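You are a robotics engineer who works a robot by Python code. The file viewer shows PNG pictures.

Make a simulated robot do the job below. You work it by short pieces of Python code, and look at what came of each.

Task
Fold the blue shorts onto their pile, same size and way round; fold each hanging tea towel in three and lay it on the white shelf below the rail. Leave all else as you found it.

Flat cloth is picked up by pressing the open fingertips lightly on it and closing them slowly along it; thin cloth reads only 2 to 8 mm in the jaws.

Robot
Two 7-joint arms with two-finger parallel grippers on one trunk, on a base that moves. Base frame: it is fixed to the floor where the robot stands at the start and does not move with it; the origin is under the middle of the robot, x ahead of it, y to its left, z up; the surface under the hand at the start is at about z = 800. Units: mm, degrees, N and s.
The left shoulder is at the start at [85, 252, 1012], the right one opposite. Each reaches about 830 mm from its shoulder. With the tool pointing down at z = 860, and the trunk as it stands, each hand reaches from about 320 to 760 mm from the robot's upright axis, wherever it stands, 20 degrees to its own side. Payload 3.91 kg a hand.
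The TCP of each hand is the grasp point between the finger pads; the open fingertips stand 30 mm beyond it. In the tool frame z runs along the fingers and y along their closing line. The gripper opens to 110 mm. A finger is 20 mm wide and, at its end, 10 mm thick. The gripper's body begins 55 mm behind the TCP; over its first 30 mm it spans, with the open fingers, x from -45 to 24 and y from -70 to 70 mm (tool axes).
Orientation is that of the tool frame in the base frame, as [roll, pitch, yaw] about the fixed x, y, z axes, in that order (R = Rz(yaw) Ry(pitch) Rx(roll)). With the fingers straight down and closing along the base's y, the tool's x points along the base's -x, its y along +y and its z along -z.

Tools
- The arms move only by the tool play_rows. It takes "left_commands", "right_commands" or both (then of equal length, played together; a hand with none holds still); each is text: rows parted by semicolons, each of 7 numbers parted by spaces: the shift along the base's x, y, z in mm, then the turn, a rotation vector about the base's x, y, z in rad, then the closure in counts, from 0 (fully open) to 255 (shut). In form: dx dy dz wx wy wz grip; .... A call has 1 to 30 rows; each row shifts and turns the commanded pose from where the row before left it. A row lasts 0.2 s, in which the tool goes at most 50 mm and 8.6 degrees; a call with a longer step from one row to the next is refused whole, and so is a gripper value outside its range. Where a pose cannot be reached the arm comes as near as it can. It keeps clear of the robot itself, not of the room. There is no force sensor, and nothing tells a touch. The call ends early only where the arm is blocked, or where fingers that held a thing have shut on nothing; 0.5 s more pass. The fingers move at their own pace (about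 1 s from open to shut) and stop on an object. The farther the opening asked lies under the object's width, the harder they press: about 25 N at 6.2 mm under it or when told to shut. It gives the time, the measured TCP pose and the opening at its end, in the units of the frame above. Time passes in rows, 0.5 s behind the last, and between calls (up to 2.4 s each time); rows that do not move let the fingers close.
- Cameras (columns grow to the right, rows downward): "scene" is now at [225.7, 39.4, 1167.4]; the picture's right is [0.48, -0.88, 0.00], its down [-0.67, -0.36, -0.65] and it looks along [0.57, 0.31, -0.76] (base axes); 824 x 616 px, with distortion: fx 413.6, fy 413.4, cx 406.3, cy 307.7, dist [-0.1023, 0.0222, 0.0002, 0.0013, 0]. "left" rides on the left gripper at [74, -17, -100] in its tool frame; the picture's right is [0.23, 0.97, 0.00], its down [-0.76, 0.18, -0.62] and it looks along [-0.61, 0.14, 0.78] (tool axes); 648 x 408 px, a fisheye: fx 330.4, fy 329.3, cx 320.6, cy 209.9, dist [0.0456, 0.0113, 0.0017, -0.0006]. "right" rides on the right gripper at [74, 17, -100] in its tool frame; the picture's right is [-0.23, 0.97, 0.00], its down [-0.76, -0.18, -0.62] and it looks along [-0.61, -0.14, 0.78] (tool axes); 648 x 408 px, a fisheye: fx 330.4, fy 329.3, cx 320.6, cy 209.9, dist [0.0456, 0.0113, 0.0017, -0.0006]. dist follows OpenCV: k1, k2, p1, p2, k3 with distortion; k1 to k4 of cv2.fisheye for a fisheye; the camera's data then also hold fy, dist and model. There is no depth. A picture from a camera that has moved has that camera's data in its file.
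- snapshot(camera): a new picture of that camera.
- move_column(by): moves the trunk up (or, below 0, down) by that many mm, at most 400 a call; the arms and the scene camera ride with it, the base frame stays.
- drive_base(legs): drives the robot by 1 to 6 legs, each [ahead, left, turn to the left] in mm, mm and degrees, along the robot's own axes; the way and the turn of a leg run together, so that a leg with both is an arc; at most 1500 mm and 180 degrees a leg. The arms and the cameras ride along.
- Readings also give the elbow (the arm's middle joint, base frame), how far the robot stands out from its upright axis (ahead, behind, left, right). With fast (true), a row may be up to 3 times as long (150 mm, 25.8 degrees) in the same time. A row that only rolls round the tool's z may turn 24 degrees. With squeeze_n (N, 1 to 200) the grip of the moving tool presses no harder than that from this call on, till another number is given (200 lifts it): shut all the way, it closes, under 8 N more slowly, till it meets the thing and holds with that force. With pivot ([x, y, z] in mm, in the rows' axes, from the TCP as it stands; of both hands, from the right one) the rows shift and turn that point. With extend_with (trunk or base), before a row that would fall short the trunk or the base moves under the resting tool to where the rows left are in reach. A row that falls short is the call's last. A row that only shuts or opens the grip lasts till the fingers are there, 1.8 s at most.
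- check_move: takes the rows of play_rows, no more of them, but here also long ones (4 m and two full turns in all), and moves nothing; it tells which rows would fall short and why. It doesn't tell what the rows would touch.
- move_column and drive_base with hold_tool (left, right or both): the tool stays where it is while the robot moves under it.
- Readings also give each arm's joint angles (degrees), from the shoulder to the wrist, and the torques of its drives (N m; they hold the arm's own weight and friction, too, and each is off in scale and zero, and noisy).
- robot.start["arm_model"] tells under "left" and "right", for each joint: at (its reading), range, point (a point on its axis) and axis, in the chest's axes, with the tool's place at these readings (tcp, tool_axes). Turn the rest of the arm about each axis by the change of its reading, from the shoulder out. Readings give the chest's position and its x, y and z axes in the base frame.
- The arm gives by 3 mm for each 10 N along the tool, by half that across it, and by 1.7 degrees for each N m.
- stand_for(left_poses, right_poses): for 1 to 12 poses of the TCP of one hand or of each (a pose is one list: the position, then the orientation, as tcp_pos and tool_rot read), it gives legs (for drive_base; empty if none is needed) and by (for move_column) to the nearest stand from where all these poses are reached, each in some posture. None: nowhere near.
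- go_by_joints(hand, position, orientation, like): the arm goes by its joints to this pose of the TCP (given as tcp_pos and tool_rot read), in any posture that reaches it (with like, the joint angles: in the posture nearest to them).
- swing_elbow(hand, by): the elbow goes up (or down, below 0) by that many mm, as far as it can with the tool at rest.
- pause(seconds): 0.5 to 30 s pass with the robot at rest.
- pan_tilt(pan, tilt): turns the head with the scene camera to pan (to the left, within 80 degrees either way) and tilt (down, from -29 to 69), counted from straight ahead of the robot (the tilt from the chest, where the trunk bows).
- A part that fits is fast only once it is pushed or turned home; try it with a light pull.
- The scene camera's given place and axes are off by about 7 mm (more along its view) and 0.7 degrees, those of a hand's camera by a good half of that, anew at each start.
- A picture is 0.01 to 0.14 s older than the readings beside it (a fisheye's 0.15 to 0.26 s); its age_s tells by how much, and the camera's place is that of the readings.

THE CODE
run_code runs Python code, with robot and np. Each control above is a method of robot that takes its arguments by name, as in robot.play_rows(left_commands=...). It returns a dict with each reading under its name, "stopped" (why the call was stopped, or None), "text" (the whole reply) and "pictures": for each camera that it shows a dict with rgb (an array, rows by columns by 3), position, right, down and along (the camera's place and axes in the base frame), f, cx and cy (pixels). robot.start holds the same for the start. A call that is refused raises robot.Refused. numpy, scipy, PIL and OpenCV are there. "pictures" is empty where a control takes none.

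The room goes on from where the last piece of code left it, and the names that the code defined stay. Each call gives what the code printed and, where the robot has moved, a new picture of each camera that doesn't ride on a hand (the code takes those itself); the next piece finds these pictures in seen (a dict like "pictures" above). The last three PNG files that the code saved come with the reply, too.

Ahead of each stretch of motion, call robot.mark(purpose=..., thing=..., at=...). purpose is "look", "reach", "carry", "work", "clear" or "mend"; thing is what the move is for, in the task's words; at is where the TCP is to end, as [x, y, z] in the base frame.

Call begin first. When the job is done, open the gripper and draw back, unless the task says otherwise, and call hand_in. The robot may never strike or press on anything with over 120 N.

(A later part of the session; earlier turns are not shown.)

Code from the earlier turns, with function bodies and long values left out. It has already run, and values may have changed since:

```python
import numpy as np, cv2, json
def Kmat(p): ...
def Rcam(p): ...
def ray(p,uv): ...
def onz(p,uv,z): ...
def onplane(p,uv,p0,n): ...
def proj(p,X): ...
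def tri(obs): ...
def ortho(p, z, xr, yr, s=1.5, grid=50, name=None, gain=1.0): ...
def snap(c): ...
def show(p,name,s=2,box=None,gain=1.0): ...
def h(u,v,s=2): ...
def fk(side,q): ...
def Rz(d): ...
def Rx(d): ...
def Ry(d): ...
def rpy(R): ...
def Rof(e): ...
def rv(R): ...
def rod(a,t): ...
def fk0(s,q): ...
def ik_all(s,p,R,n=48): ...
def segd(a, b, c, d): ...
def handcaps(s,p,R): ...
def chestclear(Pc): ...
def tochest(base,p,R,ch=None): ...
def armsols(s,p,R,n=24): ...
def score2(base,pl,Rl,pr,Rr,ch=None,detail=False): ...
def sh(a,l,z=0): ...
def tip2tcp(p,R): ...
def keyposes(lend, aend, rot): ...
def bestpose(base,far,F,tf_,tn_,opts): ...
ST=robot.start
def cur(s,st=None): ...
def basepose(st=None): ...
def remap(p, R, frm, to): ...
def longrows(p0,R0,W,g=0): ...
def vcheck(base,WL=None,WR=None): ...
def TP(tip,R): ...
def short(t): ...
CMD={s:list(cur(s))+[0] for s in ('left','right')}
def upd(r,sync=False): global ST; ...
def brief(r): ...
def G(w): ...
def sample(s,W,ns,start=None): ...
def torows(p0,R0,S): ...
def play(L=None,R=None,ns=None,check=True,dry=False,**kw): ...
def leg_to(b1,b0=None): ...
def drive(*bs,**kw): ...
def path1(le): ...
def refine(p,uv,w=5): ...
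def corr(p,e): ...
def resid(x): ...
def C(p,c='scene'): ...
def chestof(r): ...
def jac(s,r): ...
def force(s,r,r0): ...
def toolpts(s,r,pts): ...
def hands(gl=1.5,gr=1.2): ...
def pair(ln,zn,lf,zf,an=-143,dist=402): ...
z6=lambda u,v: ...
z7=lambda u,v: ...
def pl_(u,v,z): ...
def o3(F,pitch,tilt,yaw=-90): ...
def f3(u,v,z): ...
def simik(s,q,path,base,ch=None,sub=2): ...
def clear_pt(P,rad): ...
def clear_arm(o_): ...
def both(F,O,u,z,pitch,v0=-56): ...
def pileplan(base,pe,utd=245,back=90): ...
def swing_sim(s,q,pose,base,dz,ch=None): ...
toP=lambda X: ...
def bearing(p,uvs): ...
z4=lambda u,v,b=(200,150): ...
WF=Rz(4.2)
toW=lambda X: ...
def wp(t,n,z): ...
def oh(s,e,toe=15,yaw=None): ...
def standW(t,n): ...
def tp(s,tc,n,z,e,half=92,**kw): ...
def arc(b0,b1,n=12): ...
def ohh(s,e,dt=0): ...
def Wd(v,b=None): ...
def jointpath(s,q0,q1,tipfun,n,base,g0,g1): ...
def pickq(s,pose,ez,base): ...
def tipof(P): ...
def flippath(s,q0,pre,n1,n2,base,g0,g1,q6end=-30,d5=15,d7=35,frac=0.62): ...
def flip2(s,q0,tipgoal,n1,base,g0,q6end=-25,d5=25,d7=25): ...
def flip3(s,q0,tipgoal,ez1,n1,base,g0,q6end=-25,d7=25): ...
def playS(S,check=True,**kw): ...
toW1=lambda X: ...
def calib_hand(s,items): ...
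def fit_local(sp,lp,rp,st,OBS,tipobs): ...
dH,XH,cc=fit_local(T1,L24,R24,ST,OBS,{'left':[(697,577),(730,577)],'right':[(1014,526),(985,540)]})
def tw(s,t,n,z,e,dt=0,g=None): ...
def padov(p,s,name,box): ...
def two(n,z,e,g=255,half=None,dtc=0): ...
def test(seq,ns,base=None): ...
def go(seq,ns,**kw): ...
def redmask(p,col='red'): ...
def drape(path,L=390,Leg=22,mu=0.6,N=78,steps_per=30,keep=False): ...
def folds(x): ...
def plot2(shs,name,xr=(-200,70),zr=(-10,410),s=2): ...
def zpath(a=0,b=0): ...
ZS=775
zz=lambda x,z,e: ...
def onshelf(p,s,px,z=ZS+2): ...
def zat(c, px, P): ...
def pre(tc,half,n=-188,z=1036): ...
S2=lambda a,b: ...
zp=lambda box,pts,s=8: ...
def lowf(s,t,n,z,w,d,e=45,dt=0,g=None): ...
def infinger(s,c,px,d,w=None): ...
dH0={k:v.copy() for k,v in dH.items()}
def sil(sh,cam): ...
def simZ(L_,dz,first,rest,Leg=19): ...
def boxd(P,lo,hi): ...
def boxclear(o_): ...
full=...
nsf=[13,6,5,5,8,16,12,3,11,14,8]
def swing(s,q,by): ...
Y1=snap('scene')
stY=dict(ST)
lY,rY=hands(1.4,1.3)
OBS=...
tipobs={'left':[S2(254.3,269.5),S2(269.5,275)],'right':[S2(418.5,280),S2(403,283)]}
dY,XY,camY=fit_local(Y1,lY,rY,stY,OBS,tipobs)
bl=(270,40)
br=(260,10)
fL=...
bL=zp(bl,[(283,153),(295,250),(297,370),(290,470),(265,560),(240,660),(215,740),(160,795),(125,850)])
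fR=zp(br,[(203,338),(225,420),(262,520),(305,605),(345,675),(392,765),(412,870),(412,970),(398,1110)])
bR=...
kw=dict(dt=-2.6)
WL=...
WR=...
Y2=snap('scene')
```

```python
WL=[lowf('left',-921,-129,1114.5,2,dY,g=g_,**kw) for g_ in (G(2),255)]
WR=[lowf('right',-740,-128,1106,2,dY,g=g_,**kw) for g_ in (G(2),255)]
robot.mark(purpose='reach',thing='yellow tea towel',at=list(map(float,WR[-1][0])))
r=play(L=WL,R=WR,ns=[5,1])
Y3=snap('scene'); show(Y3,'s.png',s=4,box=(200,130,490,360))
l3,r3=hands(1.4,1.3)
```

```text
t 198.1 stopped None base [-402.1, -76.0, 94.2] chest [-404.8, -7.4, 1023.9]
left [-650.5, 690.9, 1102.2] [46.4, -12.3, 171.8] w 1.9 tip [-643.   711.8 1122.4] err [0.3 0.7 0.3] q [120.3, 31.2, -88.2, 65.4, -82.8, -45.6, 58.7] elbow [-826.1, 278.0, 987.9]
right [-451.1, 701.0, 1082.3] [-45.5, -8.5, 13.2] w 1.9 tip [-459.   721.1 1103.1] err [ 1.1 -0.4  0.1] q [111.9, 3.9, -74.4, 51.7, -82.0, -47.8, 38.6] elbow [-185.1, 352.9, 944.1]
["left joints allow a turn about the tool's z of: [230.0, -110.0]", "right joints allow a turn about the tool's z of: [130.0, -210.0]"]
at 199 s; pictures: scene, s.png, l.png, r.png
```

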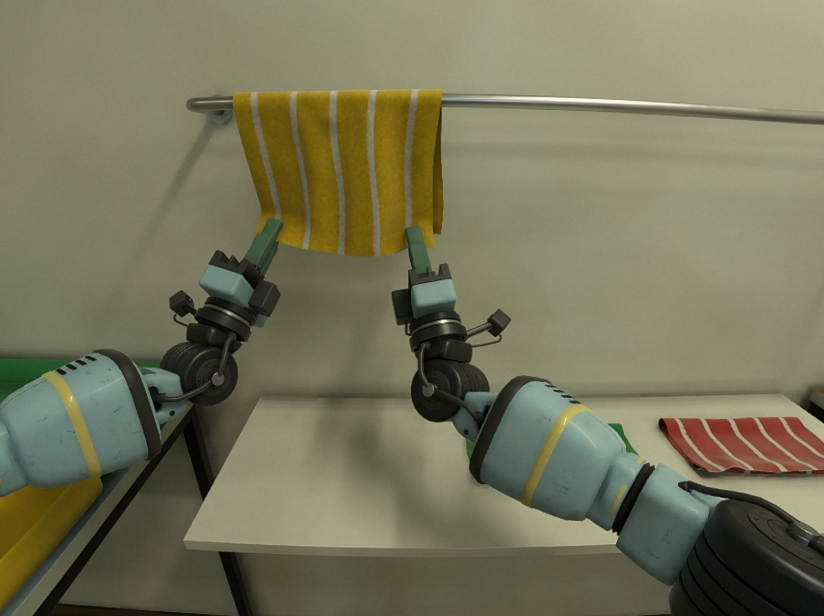

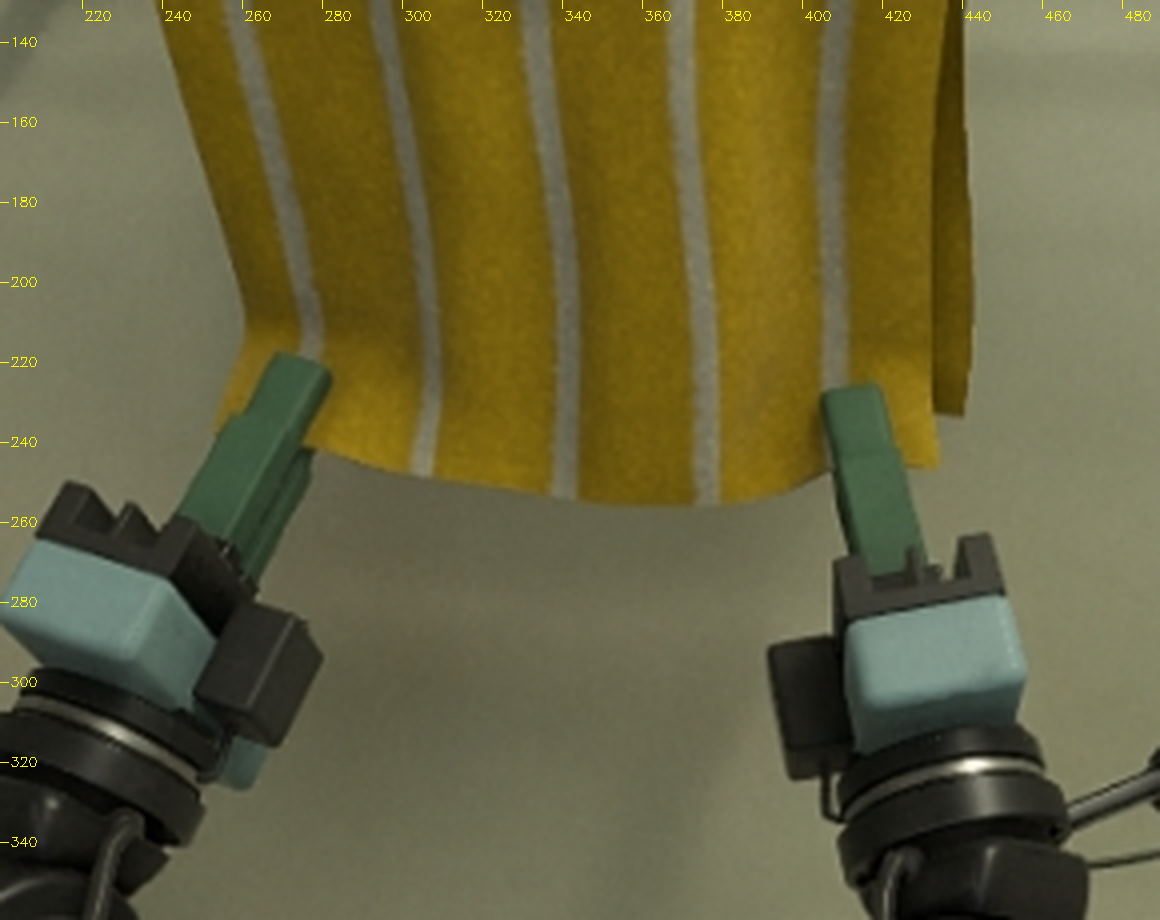

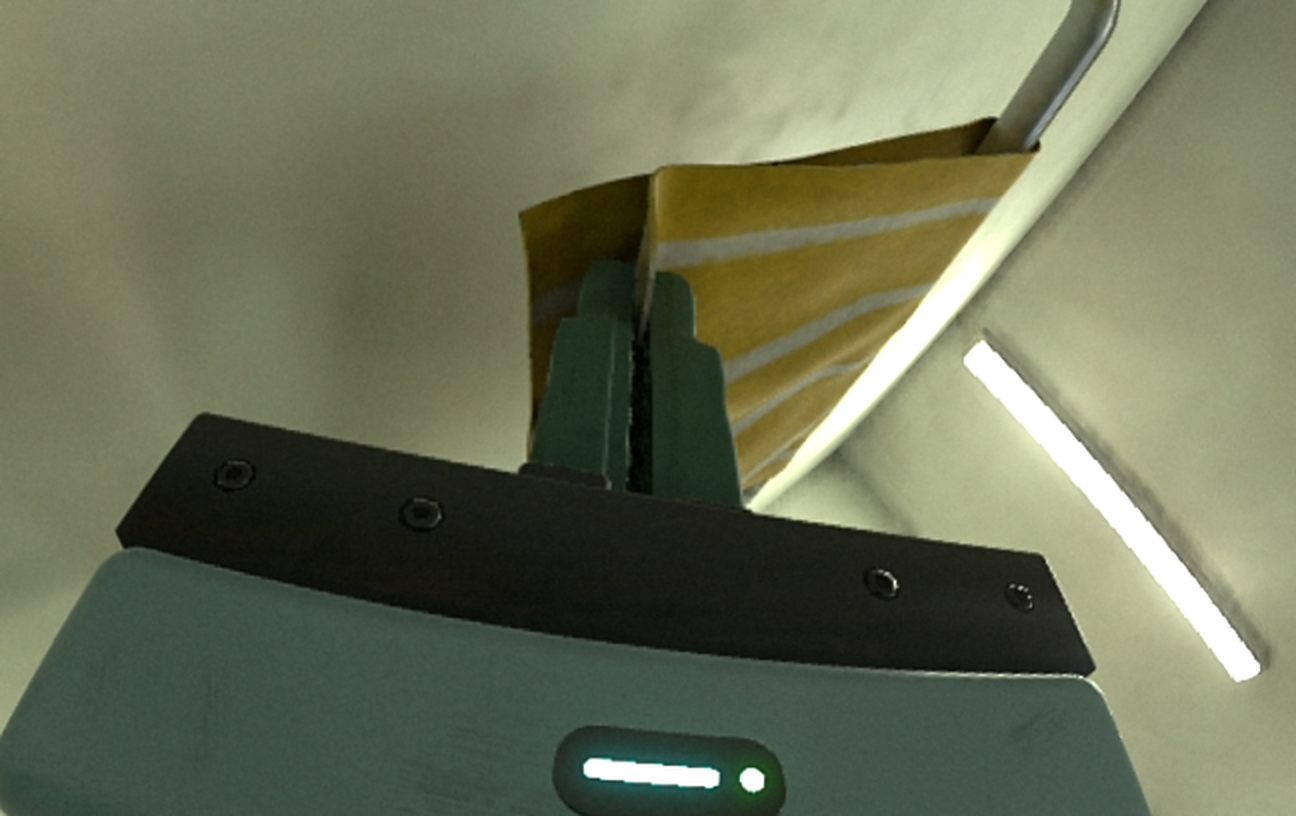

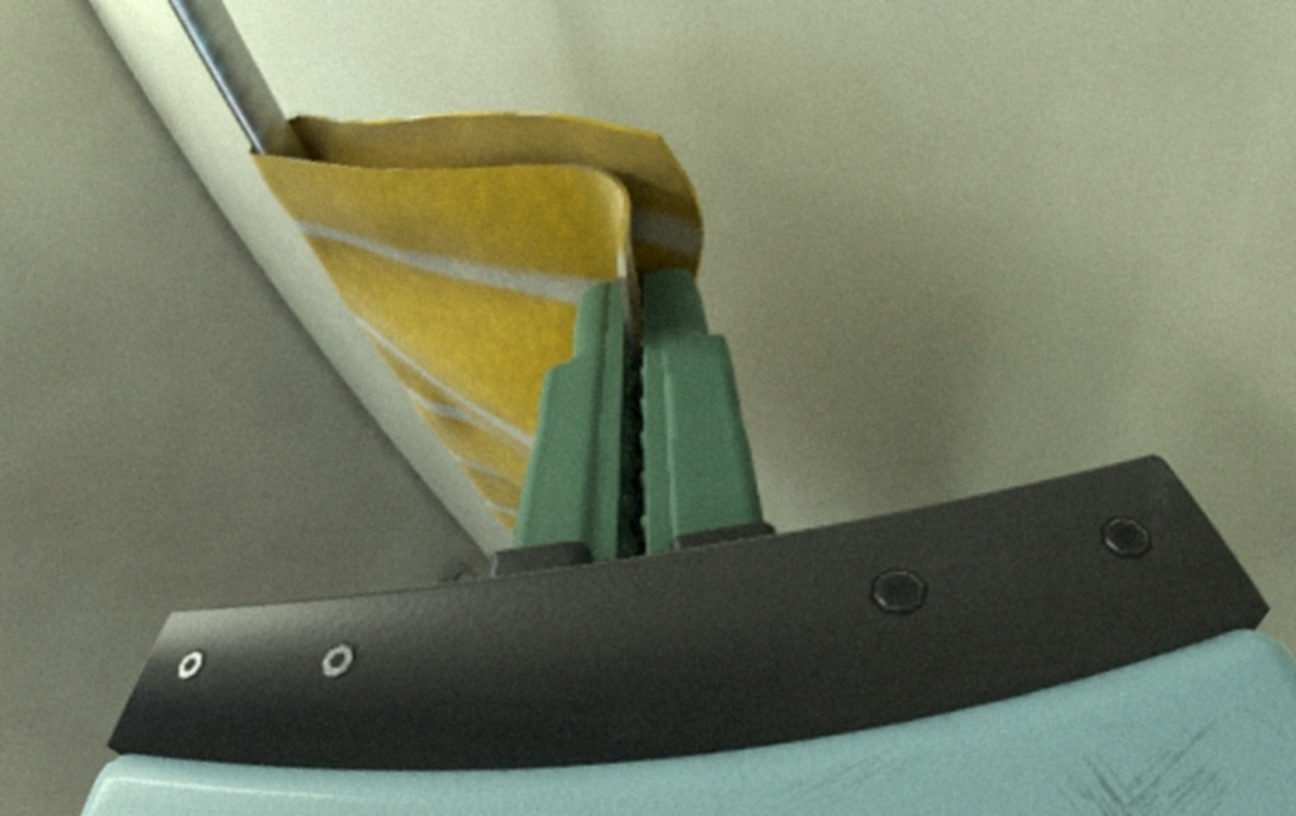

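```python
c3=C(Y3)
print('left edge,edge,hem',infinger('left',c3,[(253,238),(260,218),(278,241.3)],dY,0))
print('right corner,hem,hem,edge',infinger('right',c3,[(434,246),(426,246),(406,247.5),(432.5,224)],dY,0))
# true tips now -921 / -740 ; spread 2.5 each
HOLD=dict(tc=-831.5,half=93.5,dt={'left':2.0,'right':-2.0},off={'left':np.array([-3.5,4.,10.]),'right':np.array([-1.5,0,-1.5])})
print([toW1(two(-130,1110,45)[i][0]).tolist() for i in (0,1)],[toW1(CMD[s][0]).tolist() for s in ('left','right')])
for last in [(-398,1225,-13),(-395,1205,-12)]:
    seq=[(-200,1135,35),(-310,1180,12),last]
    W=[two(*k) for k in seq]; print(last)
    play(L=[w[0] for w in W],R=[w[1] for w in W],ns=[5,5,8],dry=True)
```

```text
left edge,edge,hem ([[-950.0, -146.0, 1099.0], [-946.0, -123.0, 1122.0], [-915.0, -149.0, 1095.0]], [[21.0, -31.0], [27.0, 0.0], [-14.0, -26.0]])
right corner,hem,hem,edge ([[-710.0, -147.0, 1089.0], [-721.0, -147.0, 1089.0], [-747.0, -149.0, 1087.0], [-712.0, -123.0, 1113.0]], [[22.0, -30.0], [12.0, -28.0], [-14.0, -25.0], [28.0, 3.0]])
[[-935.2, -146.7, 1099.3], [-732.8, -150.7, 1087.8]] [[-934.7, -141.7, 1101.9], [-735.8, -145.1, 1082.2]]
(-398, 1225, -13)
left max step [28.7  5.2]
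right max step [28.6  5.2]
CHECK: every row is in reach
(-395, 1205, -12)
left max step [29.   5.3]
right max step [28.9  5.3]
CHECK: every row is in reach
at 199 s; pictures: scene
```

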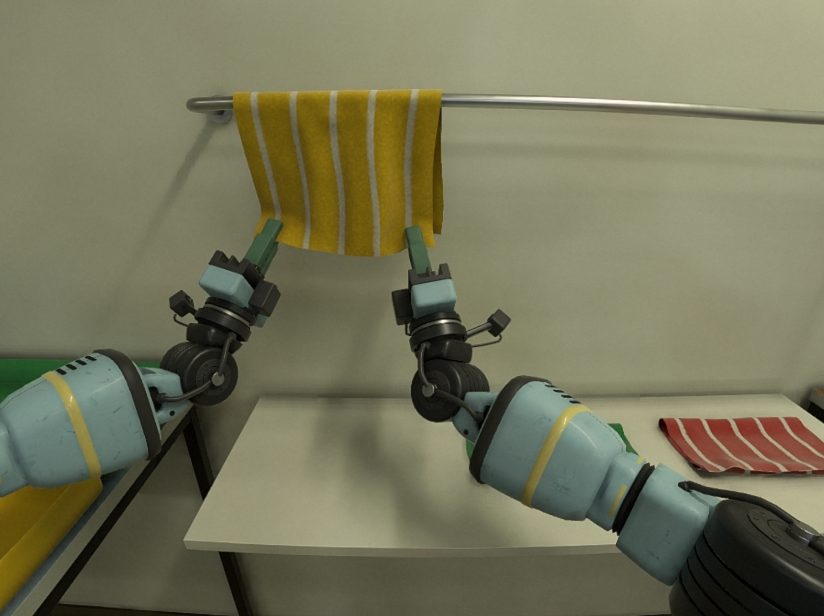

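```python
seq=[(-200,1135,35),(-310,1180,12),(-398,1220,-13)]
robot.mark(purpose='carry',thing='yellow tea towel',at=list(map(float,two(*seq[-1])[1][0])))
r=go(seq,[5,5,8])
Y4=snap('scene'); l4,r4=hands(1.4,1.3)
```

```text
t 202.9 stopped None base [-402.1, -76.0, 94.2] chest [-404.9, -7.1, 1022.9]
left [-630.5, 410.8, 1236.9] [102.8, 2.9, 171.5] w 1.9 tip [-625.8  439.7 1230.3] err [0.3 0.6 0.3] q [153.2, 53.1, -65.7, 123.3, 63.8, -79.3, -26.8] elbow [-920.0, 162.2, 1126.1]
right [-428.1, 420.5, 1225.4] [-102.7, 2.9, 16.9] w 1.9 tip [-436.9  448.4 1218.8] err [ 0.4 -0.5  0.3] q [133.7, 8.4, -47.5, 114.1, 32.3, -109.5, -29.3] elbow [-152.0, 354.1, 1080.9]
["left joints allow a turn about the tool's z of: [150.0, -220.0]", "right joints allow a turn about the tool's z of: [210.0, -160.0]"]
at 204 s; pictures: scene, l.png, r.png
```

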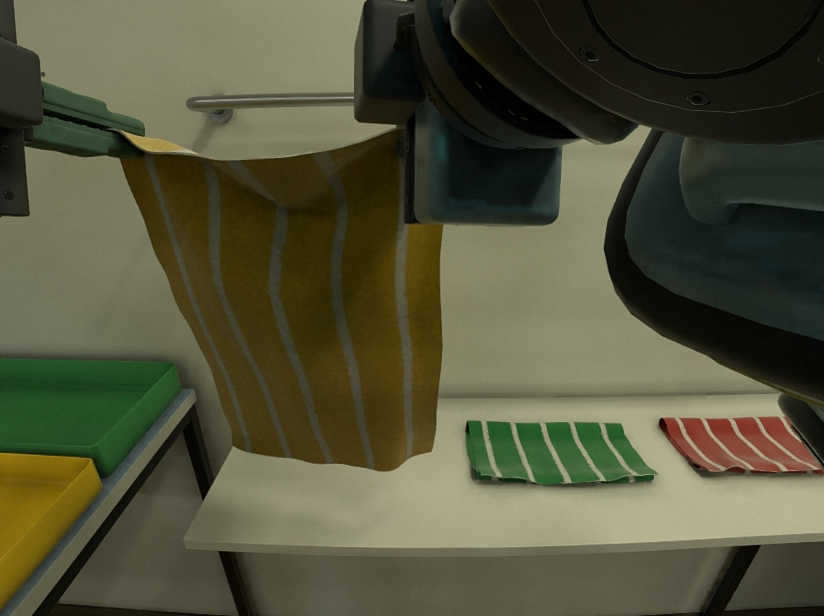

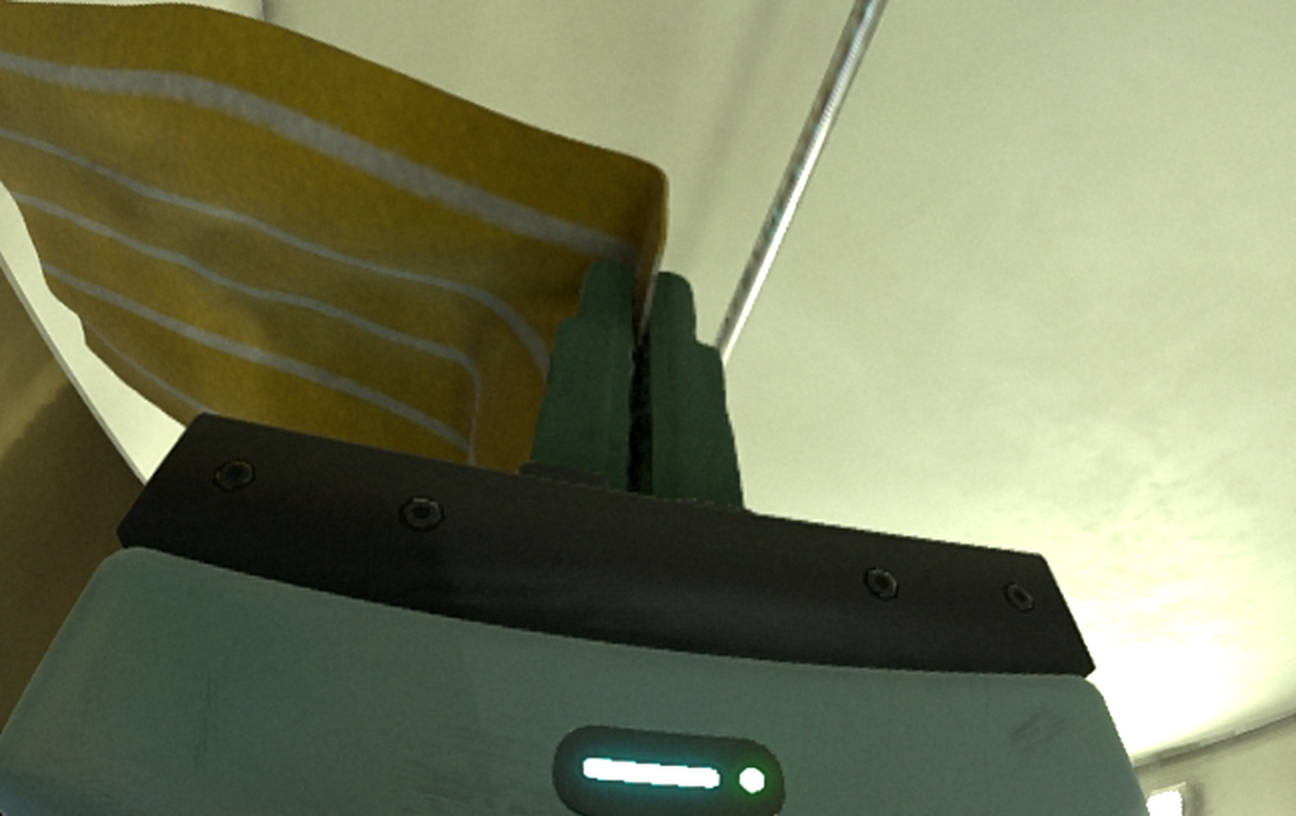

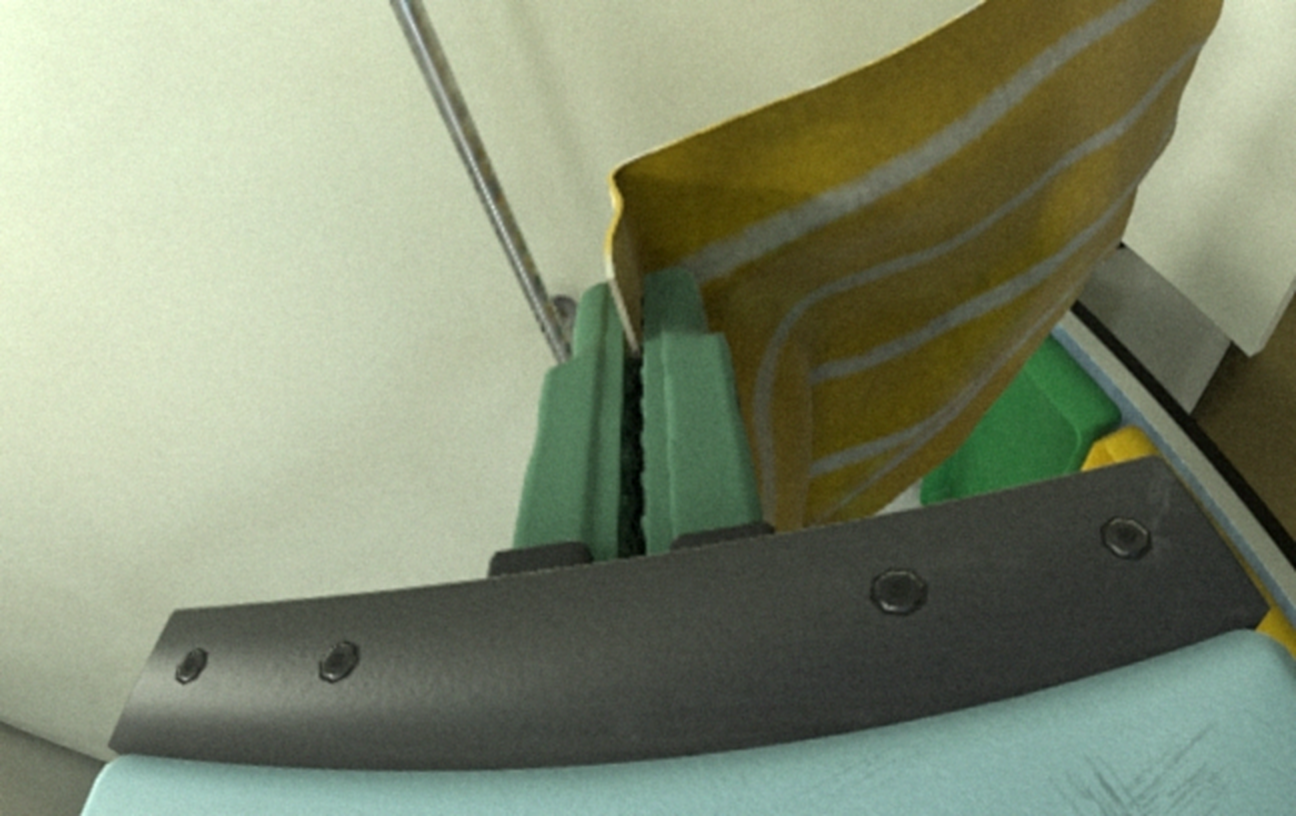

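```python
Wf=[two(*k) for k in full[5:]]
for i,s in enumerate(('left','right')):
    x=simik(s,ST[s+'_joint angles'],sample(s,[w[i] for w in Wf],nsf[5:]),basepose(),sub=0); idx=np.cumsum(nsf[5:])-1
    print(s,boxclear(x),clear_arm(x)['lim'],[toW(x[j][1]).astype(int).tolist() for j in idx])
robot.mark(purpose='carry',thing='yellow tea towel',at=list(map(float,two(*zz(14,384,-15))[1][0])))
r=go([zz(14,384,-15)],[16])
Y5=snap('scene'); show(Y5,'s.png',s=3,box=(180,140,540,480)); l5,r5=hands(1.4,1.3)
```

```text
left {'table': 119, 'trays': 55, 'shelf': 120} 17 [[-1134, -546, 1094], [-1233, -604, 1024], [-1235, -606, 1008], [-1153, -545, 989], [-1207, -585, 964], [-1251, -628, 976]]
right {'table': 444, 'trays': 447, 'shelf': 105} 6 [[-505, -507, 1054], [-428, -519, 936], [-423, -526, 914], [-483, -516, 925], [-435, -544, 864], [-408, -550, 865]]
t 207.5 stopped None base [-402.1, -76.0, 94.2] chest [-404.9, -7.3, 1023.3]
left [-652.0, 697.1, 1176.3] [104.6, 3.2, 171.5] w 1.9 tip [-647.3  725.7 1168.7] err [-0.2  0.5 -0.3] q [139.1, 29.8, -74.9, 67.1, 57.5, -47.0, -53.5] elbow [-818.0, 272.3, 1092.9]
right [-449.4, 706.8, 1165.1] [-104.5, 3.3, 16.7] w 1.9 tip [-458.2  734.5 1157.6] err [ 0.2 -0.7  0. ] q [129.8, 1.8, -54.4, 56.3, 28.9, -58.8, -49.4] elbow [-193.0, 356.1, 1057.0]
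["left joints allow a turn about the tool's z of: [130.0, -280.0]", "right joints allow a turn about the tool's z of: [150.0, -140.0]"]
at 208 s; pictures: scene, s.png, l.png, r.png
```

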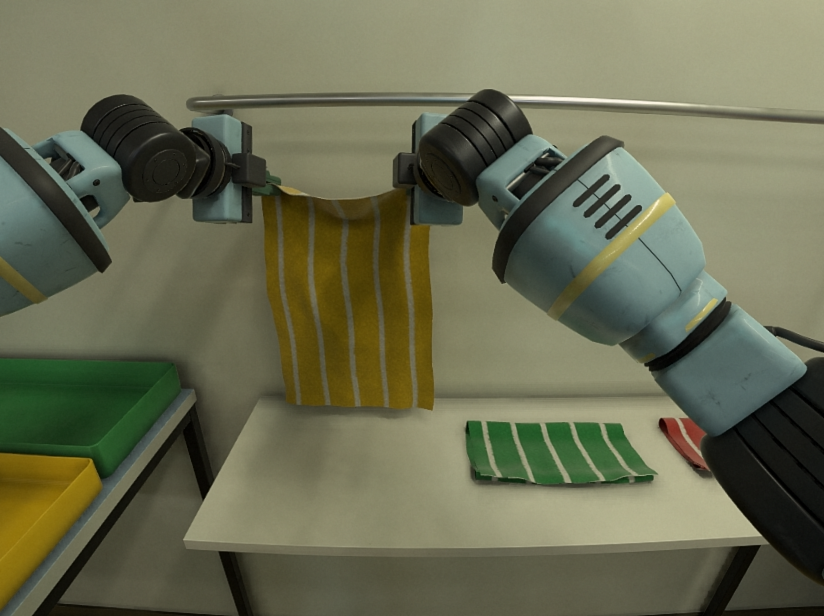

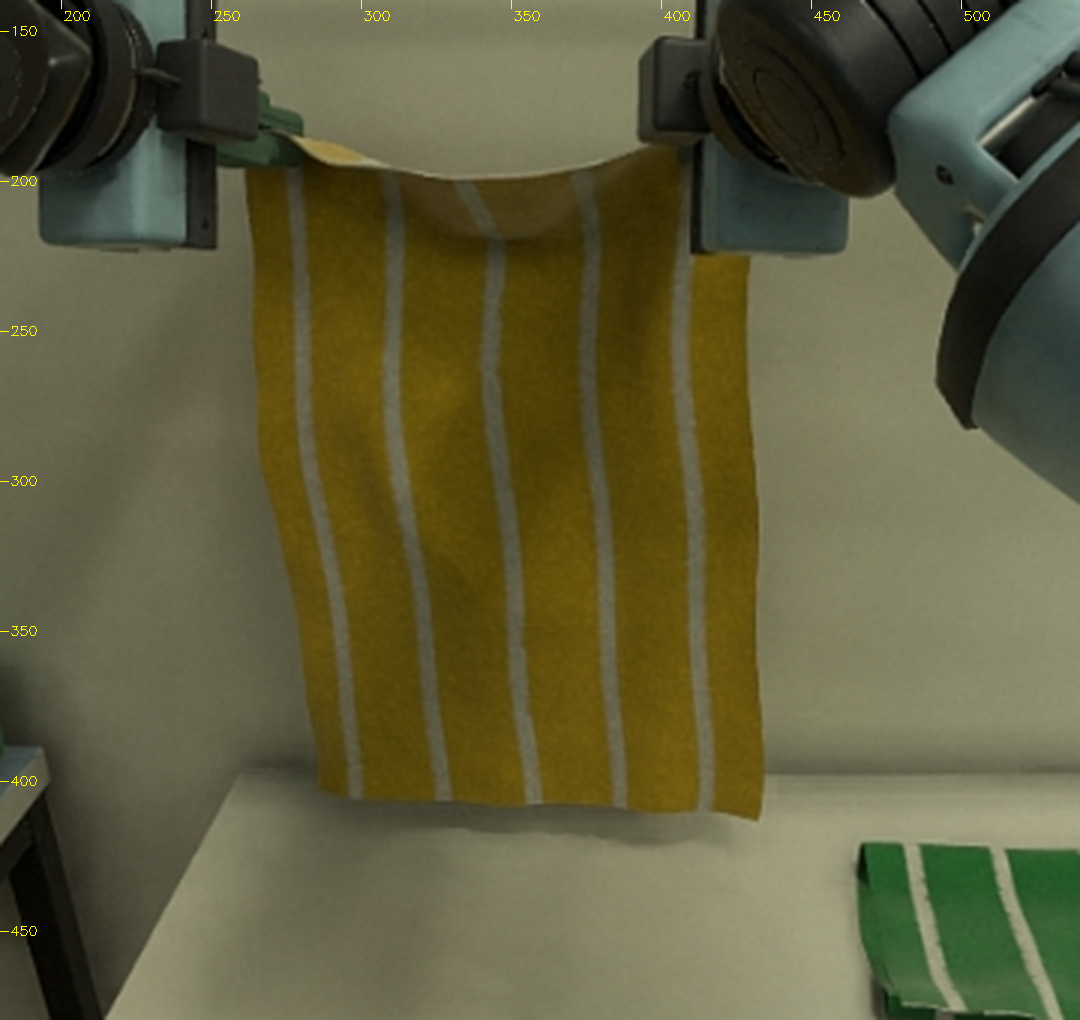

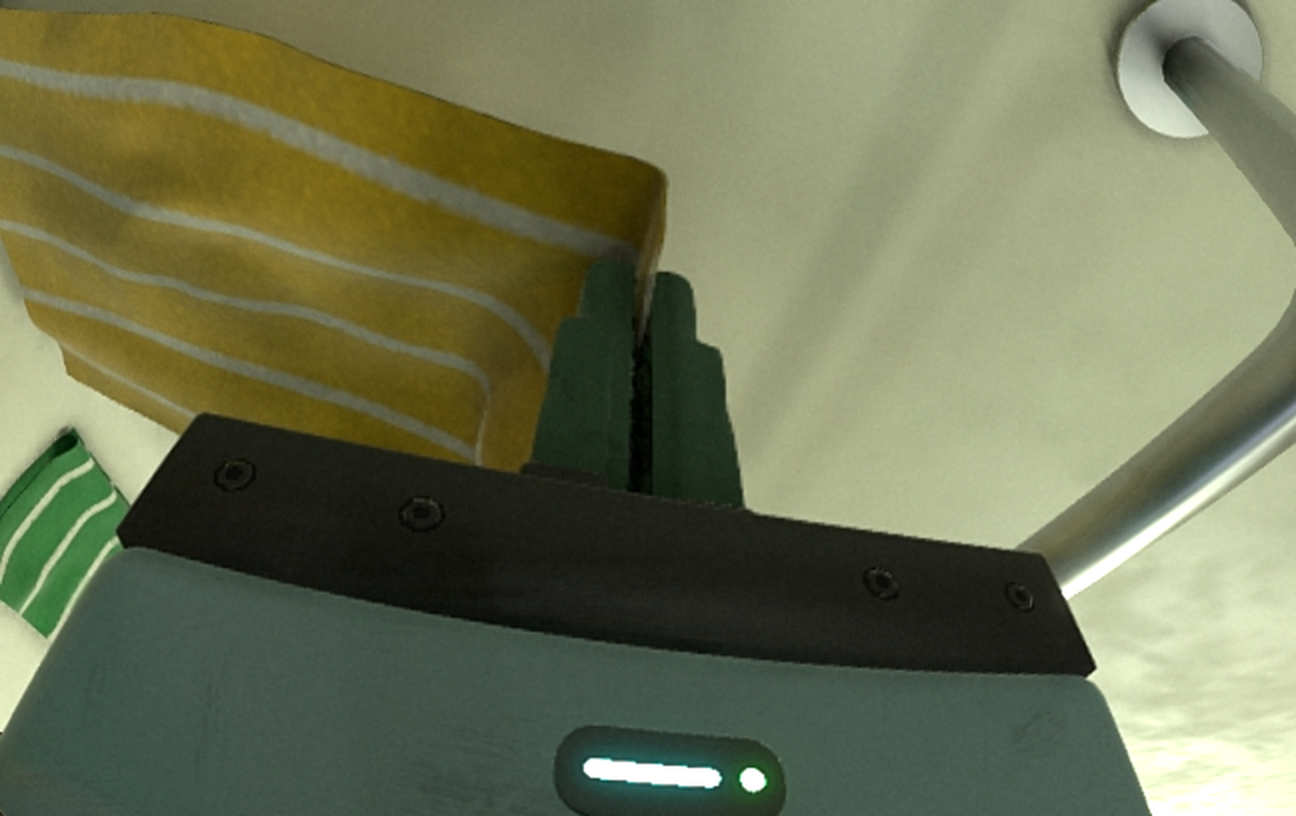

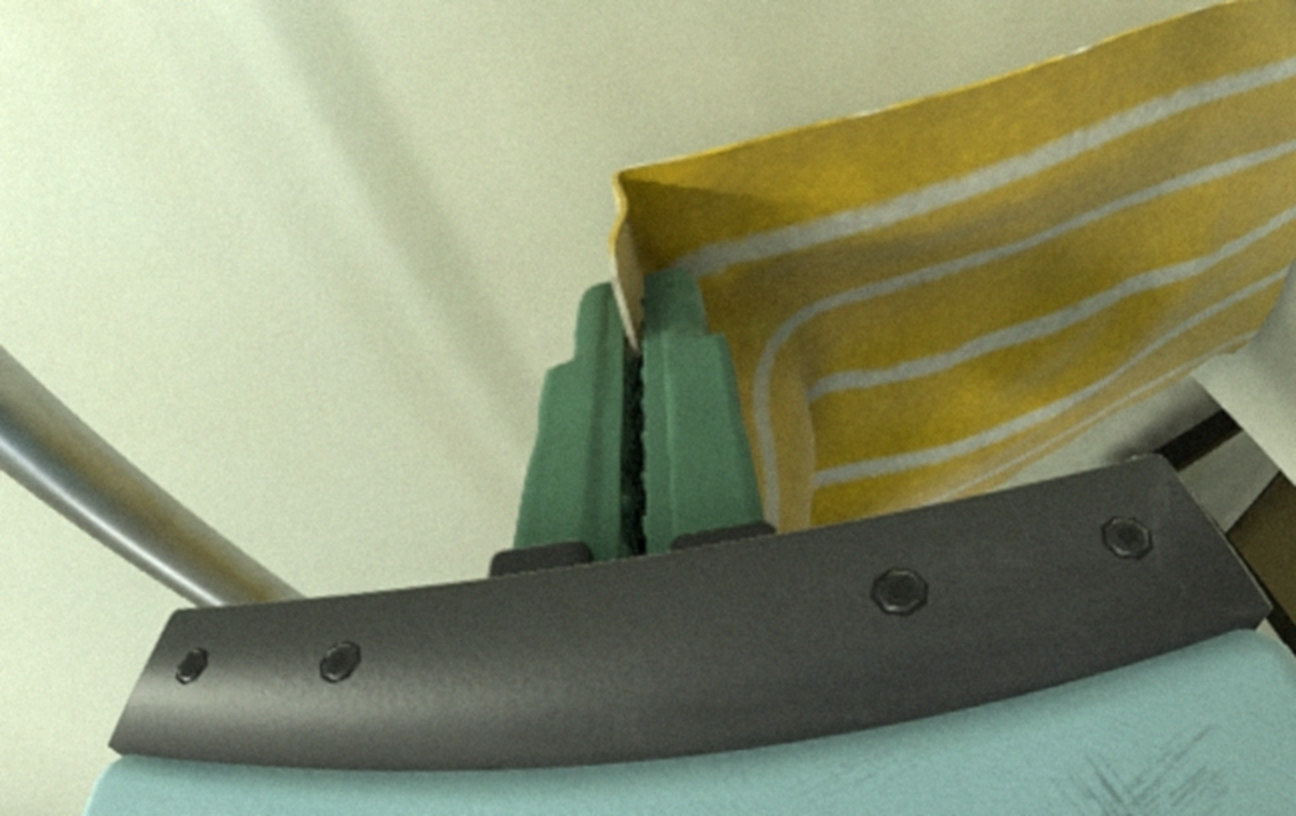

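```python
Y6=seen['scene']; c6=C(Y6); im=Y6['rgb'].astype(float)
for v in (205,230,260,290,320,350,380,400):
    row=im[v-1:v+2].mean(0); gm=(row[:,2]<row[:,0]*0.45)
    us=np.where(gm[240:450])[0]+240
    X=toW(onplane(c6,[(us.min()-.5,v),(us.max()+.5,v)],wp(0,-105,0),WF[:,1]))
    print(v,X[:,0],X[1,2],(X[0,0]+X[1,0])/2)
c5=C(Y5); a=C(l5,'left'); a['position']=a['position']+dY['left']; b=C(r5,'right'); b['position']=b['position']+dY['right']
print('BRight',toW1(tri([(c5,(432.7,413)),(a,h(66,372))])[0]))
print('BLeft',toW1(tri([(c5,(285.7,403.5)),(b,h(1238,352))])[0]))
show(Y6,'s.png',s=4,box=(240,330,500,450))
```

```text
205 [-949. -747.] 1135.0 -848.0
230 [-948. -715.] 1101.0 -831.5
260 [-954. -716.] 1058.0 -835.0
290 [-956. -712.] 1012.0 -834.0
320 [-951. -709.] 964.0 -830.0
350 [-948. -707.] 913.0 -827.5
380 [-948. -703.] 858.0 -825.5
400 [-950. -701.] 819.0 -825.5
BRight [-699.1 -103.7  796.7]
BLeft [-953.4  -93.9  796.5]
at 208 s; pictures: s.png
```

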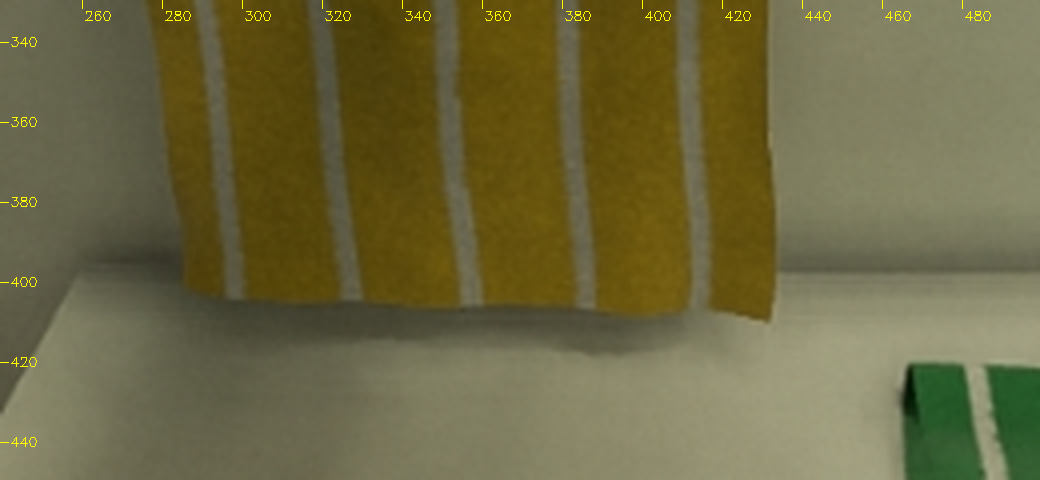

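```python
HOLD['off']['left']=np.array([-3.5,1.,12.5])
seq=[zz(-6,357,-15),zz(-48,320,-15),zz(-120,238,-18)]
robot.mark(purpose='work',thing='yellow tea towel',at=list(map(float,two(*seq[-1])[1][0])))
r=go(seq,[3,3,6])
Y7=snap('scene'); show(Y7,'s.png',s=3,box=(160,260,520,540)); l7,r7=hands(1.4,1.3)
```

```text
t 211.1 stopped None base [-402.1, -76.0, 94.2] chest [-404.7, -7.4, 1024.1]
left [-641.8, 559.9, 1034.5] [107.5, 3.9, 172.0] w 1.9 tip [-637.2  588.1 1025.5] err [ 0.  -0.5 -0. ] q [125.9, 51.1, -77.0, 114.2, 36.1, -58.0, -23.2] elbow [-914.1, 204.0, 1022.9]
right [-438.8, 573.0, 1020.4] [-107.5, 4.0, 16.5] w 1.9 tip [-447.5  600.3 1011.4] err [ 1.  -1.3 -0.1] q [109.5, 15.9, -60.2, 103.9, 16.3, -79.8, -29.3] elbow [-111.7, 351.0, 938.9]
["left joints allow a turn about the tool's z of: [180.0, -280.0]", "right joints allow a turn about the tool's z of: [140.0, -200.0]"]
at 212 s; pictures: scene, s.png, l.png, r.png
```

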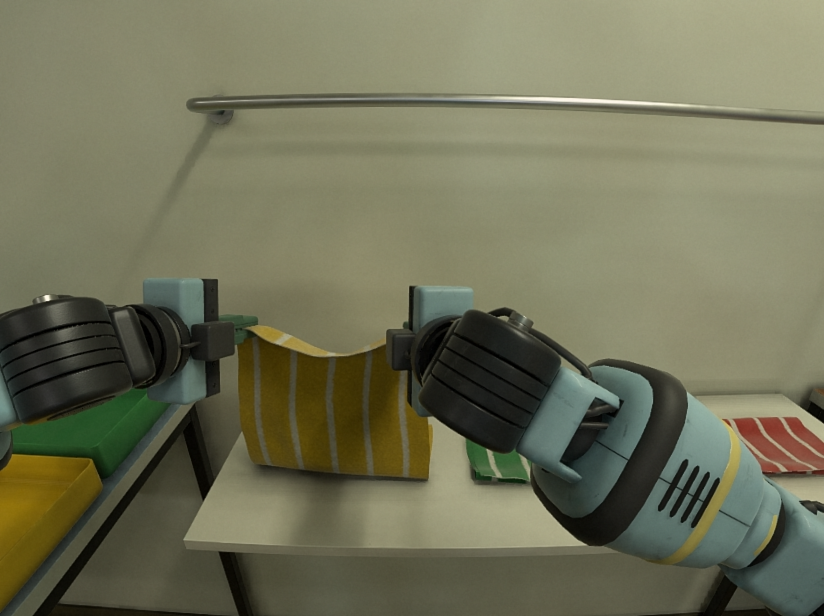

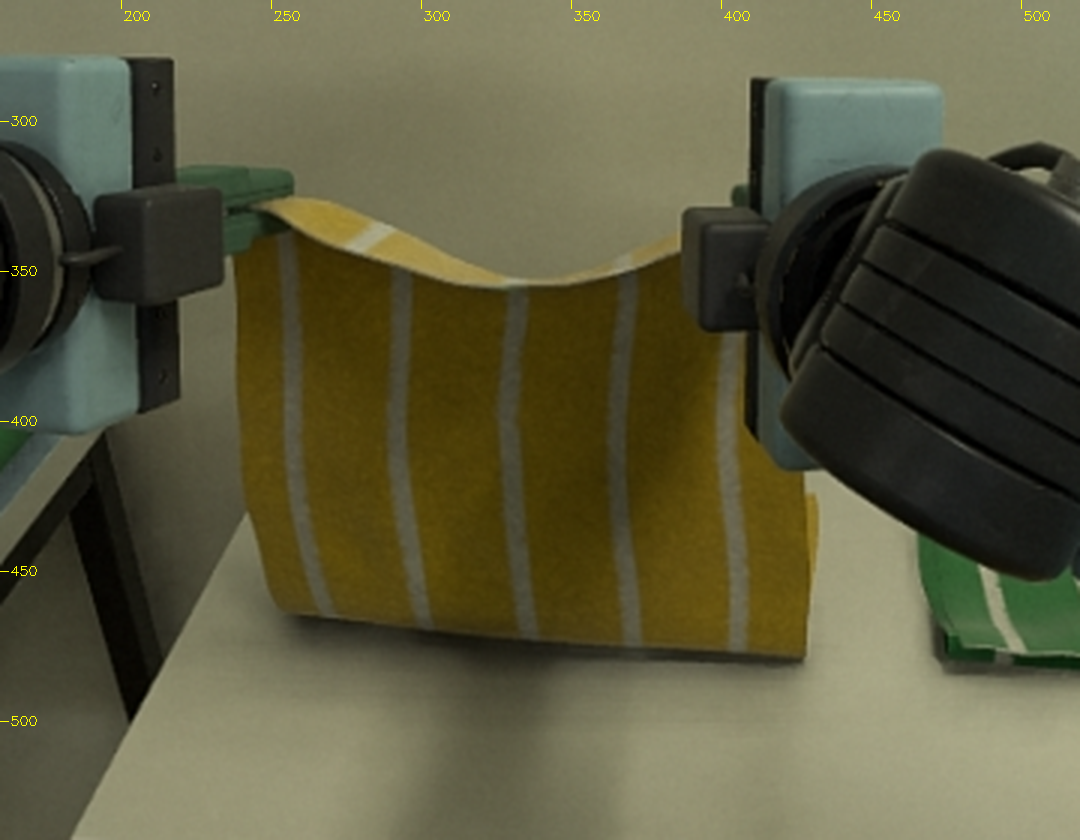

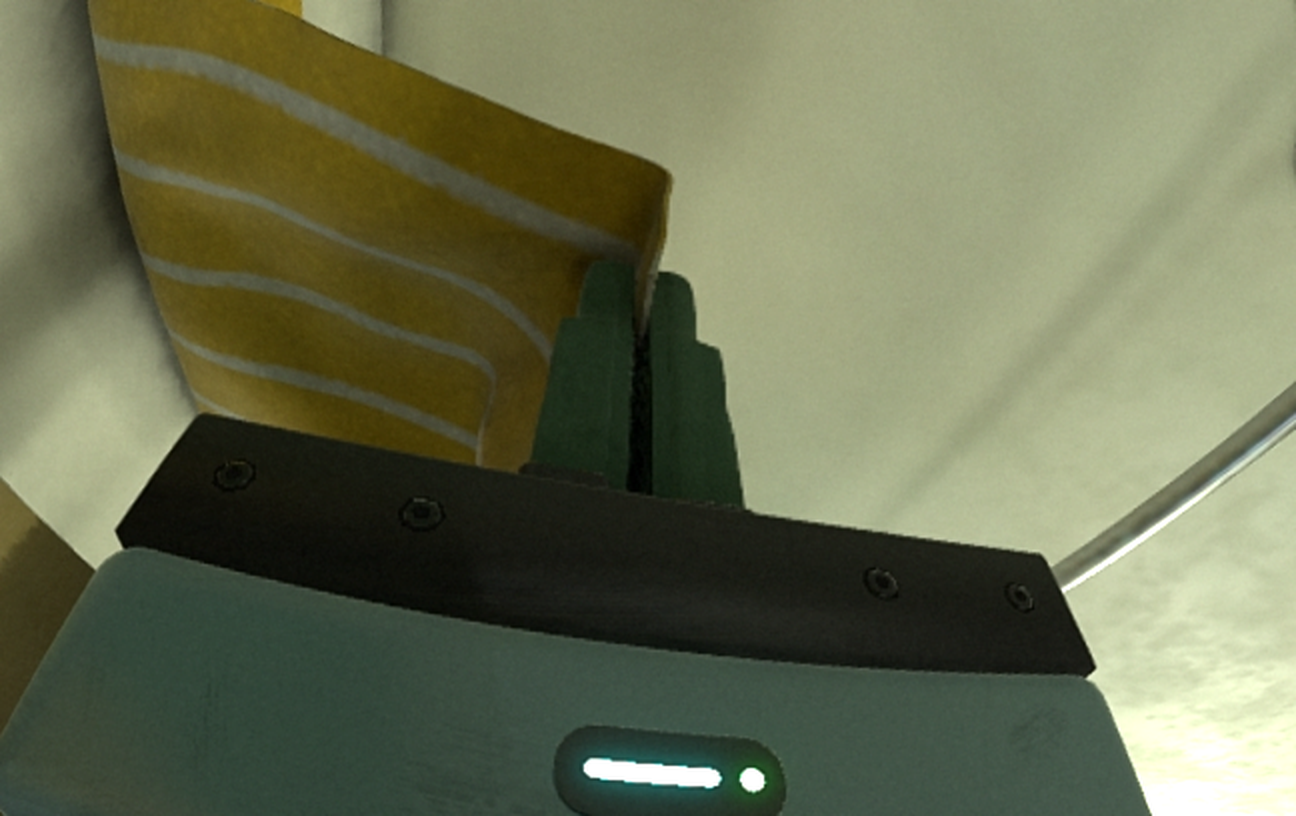

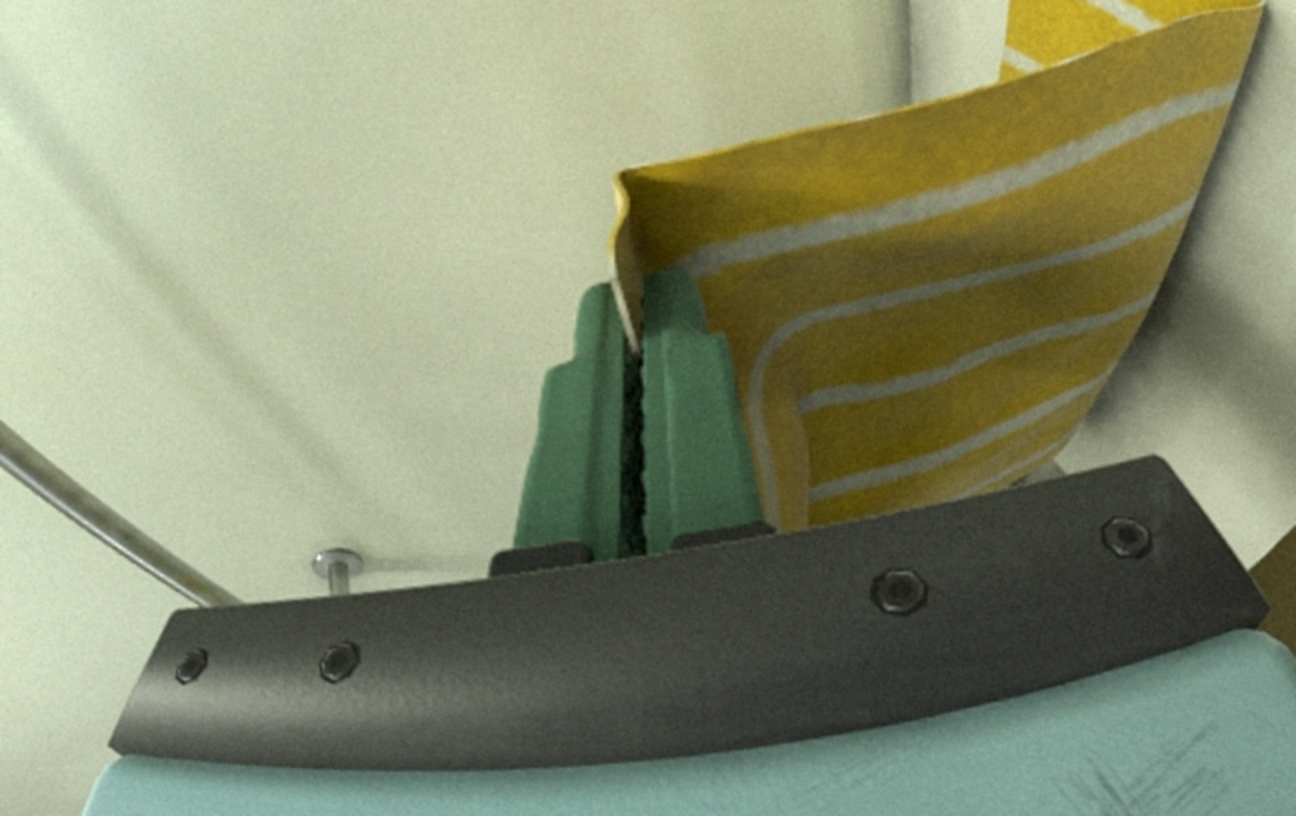

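```python
dH.update(dY)
print('right: free',onshelf(r7,'right',[(1009,2),(1004,55),(1000,80)]),'stripe',onshelf(r7,'right',[(1100,0),(1152,27)]),'stripe4',onshelf(r7,'right',[(1004,54),(1038,68)]),'wall',onshelf(r7,'right',[(910,50)],ZS))
print('left free',onshelf(l7,'left',[(301,2),(302,17)]),'wall',onshelf(l7,'left',[(383,25)],ZS))
print('R cam bend',onshelf(r7,'right',[(1262,10),(1237,93),(1193,208),(1150,303),(1105,380)]))
print('L cam bend',onshelf(l7,'left',[(96,45),(116,158),(143,260),(170,335)]))
dH.update(dH0)
c7=C(Y7)
print('bend',toW(onz(c7,[(253.5,463.5),(268,465),(301,469),(335.5,472.5),(370,475.3),(405.5,477),(428,478.3)],ZS+2)))
print('free R scene',toW(onz(c7,[(431.5,424.5)],ZS+2)),'wall',toW(onz(c7,[(700,396)],ZS)),toW(onz(C(Y6),[(270,396.5),(450,397.5)],ZS)))
```

```text
right: free [[-756.0, -115.0], [-785.0, -114.0], [-800.0, -113.0]] stripe [[-739.0, -168.0], [-741.0, -195.0]] stripe4 [[-784.0, -114.0], [-783.0, -138.0]] wall [[-810.0, -35.0]]
left free [[-905.0, -103.0], [-897.0, -103.0]] wall [[-870.0, -31.0]]
R cam bend [[-717.0, -239.0], [-750.0, -238.0], [-805.0, -236.0], [-862.0, -234.0], [-925.0, -227.0]]
L cam bend [[-926.0, -222.0], [-876.0, -227.0], [-820.0, -231.0], [-770.0, -232.0]]
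bend [[-972. -217.  777.]
 [-949. -218.  777.]
 [-898. -224.  777.]
 [-846. -228.  777.]
 [-796. -232.  777.]
 [-745. -234.  777.]
 [-713. -236.  777.]]
free R scene [[-704. -115.  777.]] wall [[-180.  -30.  775.]] [[-1002.   -42.   775.]
 [ -667.   -34.   775.]]
at 212 s; pictures: none, as the robot has not moved
```

```python
HOLD['off']['left']=np.array([-3.5,15.,10.]); HOLD['dt']={'left':-1.5,'right':-5.5}
seq=[(-243,ZS+200,-20,255,None,-7),(-178,ZS+154,-22,255,None,-3),(-96,ZS+119,-25,255,None,2)]
robot.mark(purpose='work',thing='yellow tea towel',at=list(map(float,two(*seq[-1])[1][0])))
r=go(seq,[3,5,6])
Y8=snap('scene'); show(Y8,'s.png',s=3,box=(160,280,520,540)); l8,r8=hands(1.4,1.3)
```

```text
t 215.4 stopped None base [-402.1, -76.0, 94.2] chest [-404.7, -7.3, 1022.9]
left [-653.2, 724.5, 916.6] [113.9, 6.7, 169.1] w 1.9 tip [-646.6  751.2  904.5] err [ 0.5 -0.2  0.4] q [120.9, 31.7, -85.5, 67.2, 52.4, -29.7, -45.7] elbow [-828.0, 277.0, 992.0]
right [-450.5, 722.8, 905.2] [-114.6, 4.2, 12.6] w 1.9 tip [-457.3  749.2  892.7] err [ 0.1 -1.1  0.2] q [109.2, 4.1, -63.8, 59.4, 17.7, -52.4, -35.6] elbow [-182.2, 351.0, 933.0]
["left joints allow a turn about the tool's z of: [220.0, -290.0]", "right joints allow a turn about the tool's z of: [160.0, -190.0]"]
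at 215 s; pictures: scene, s.png, l.png, r.png
```

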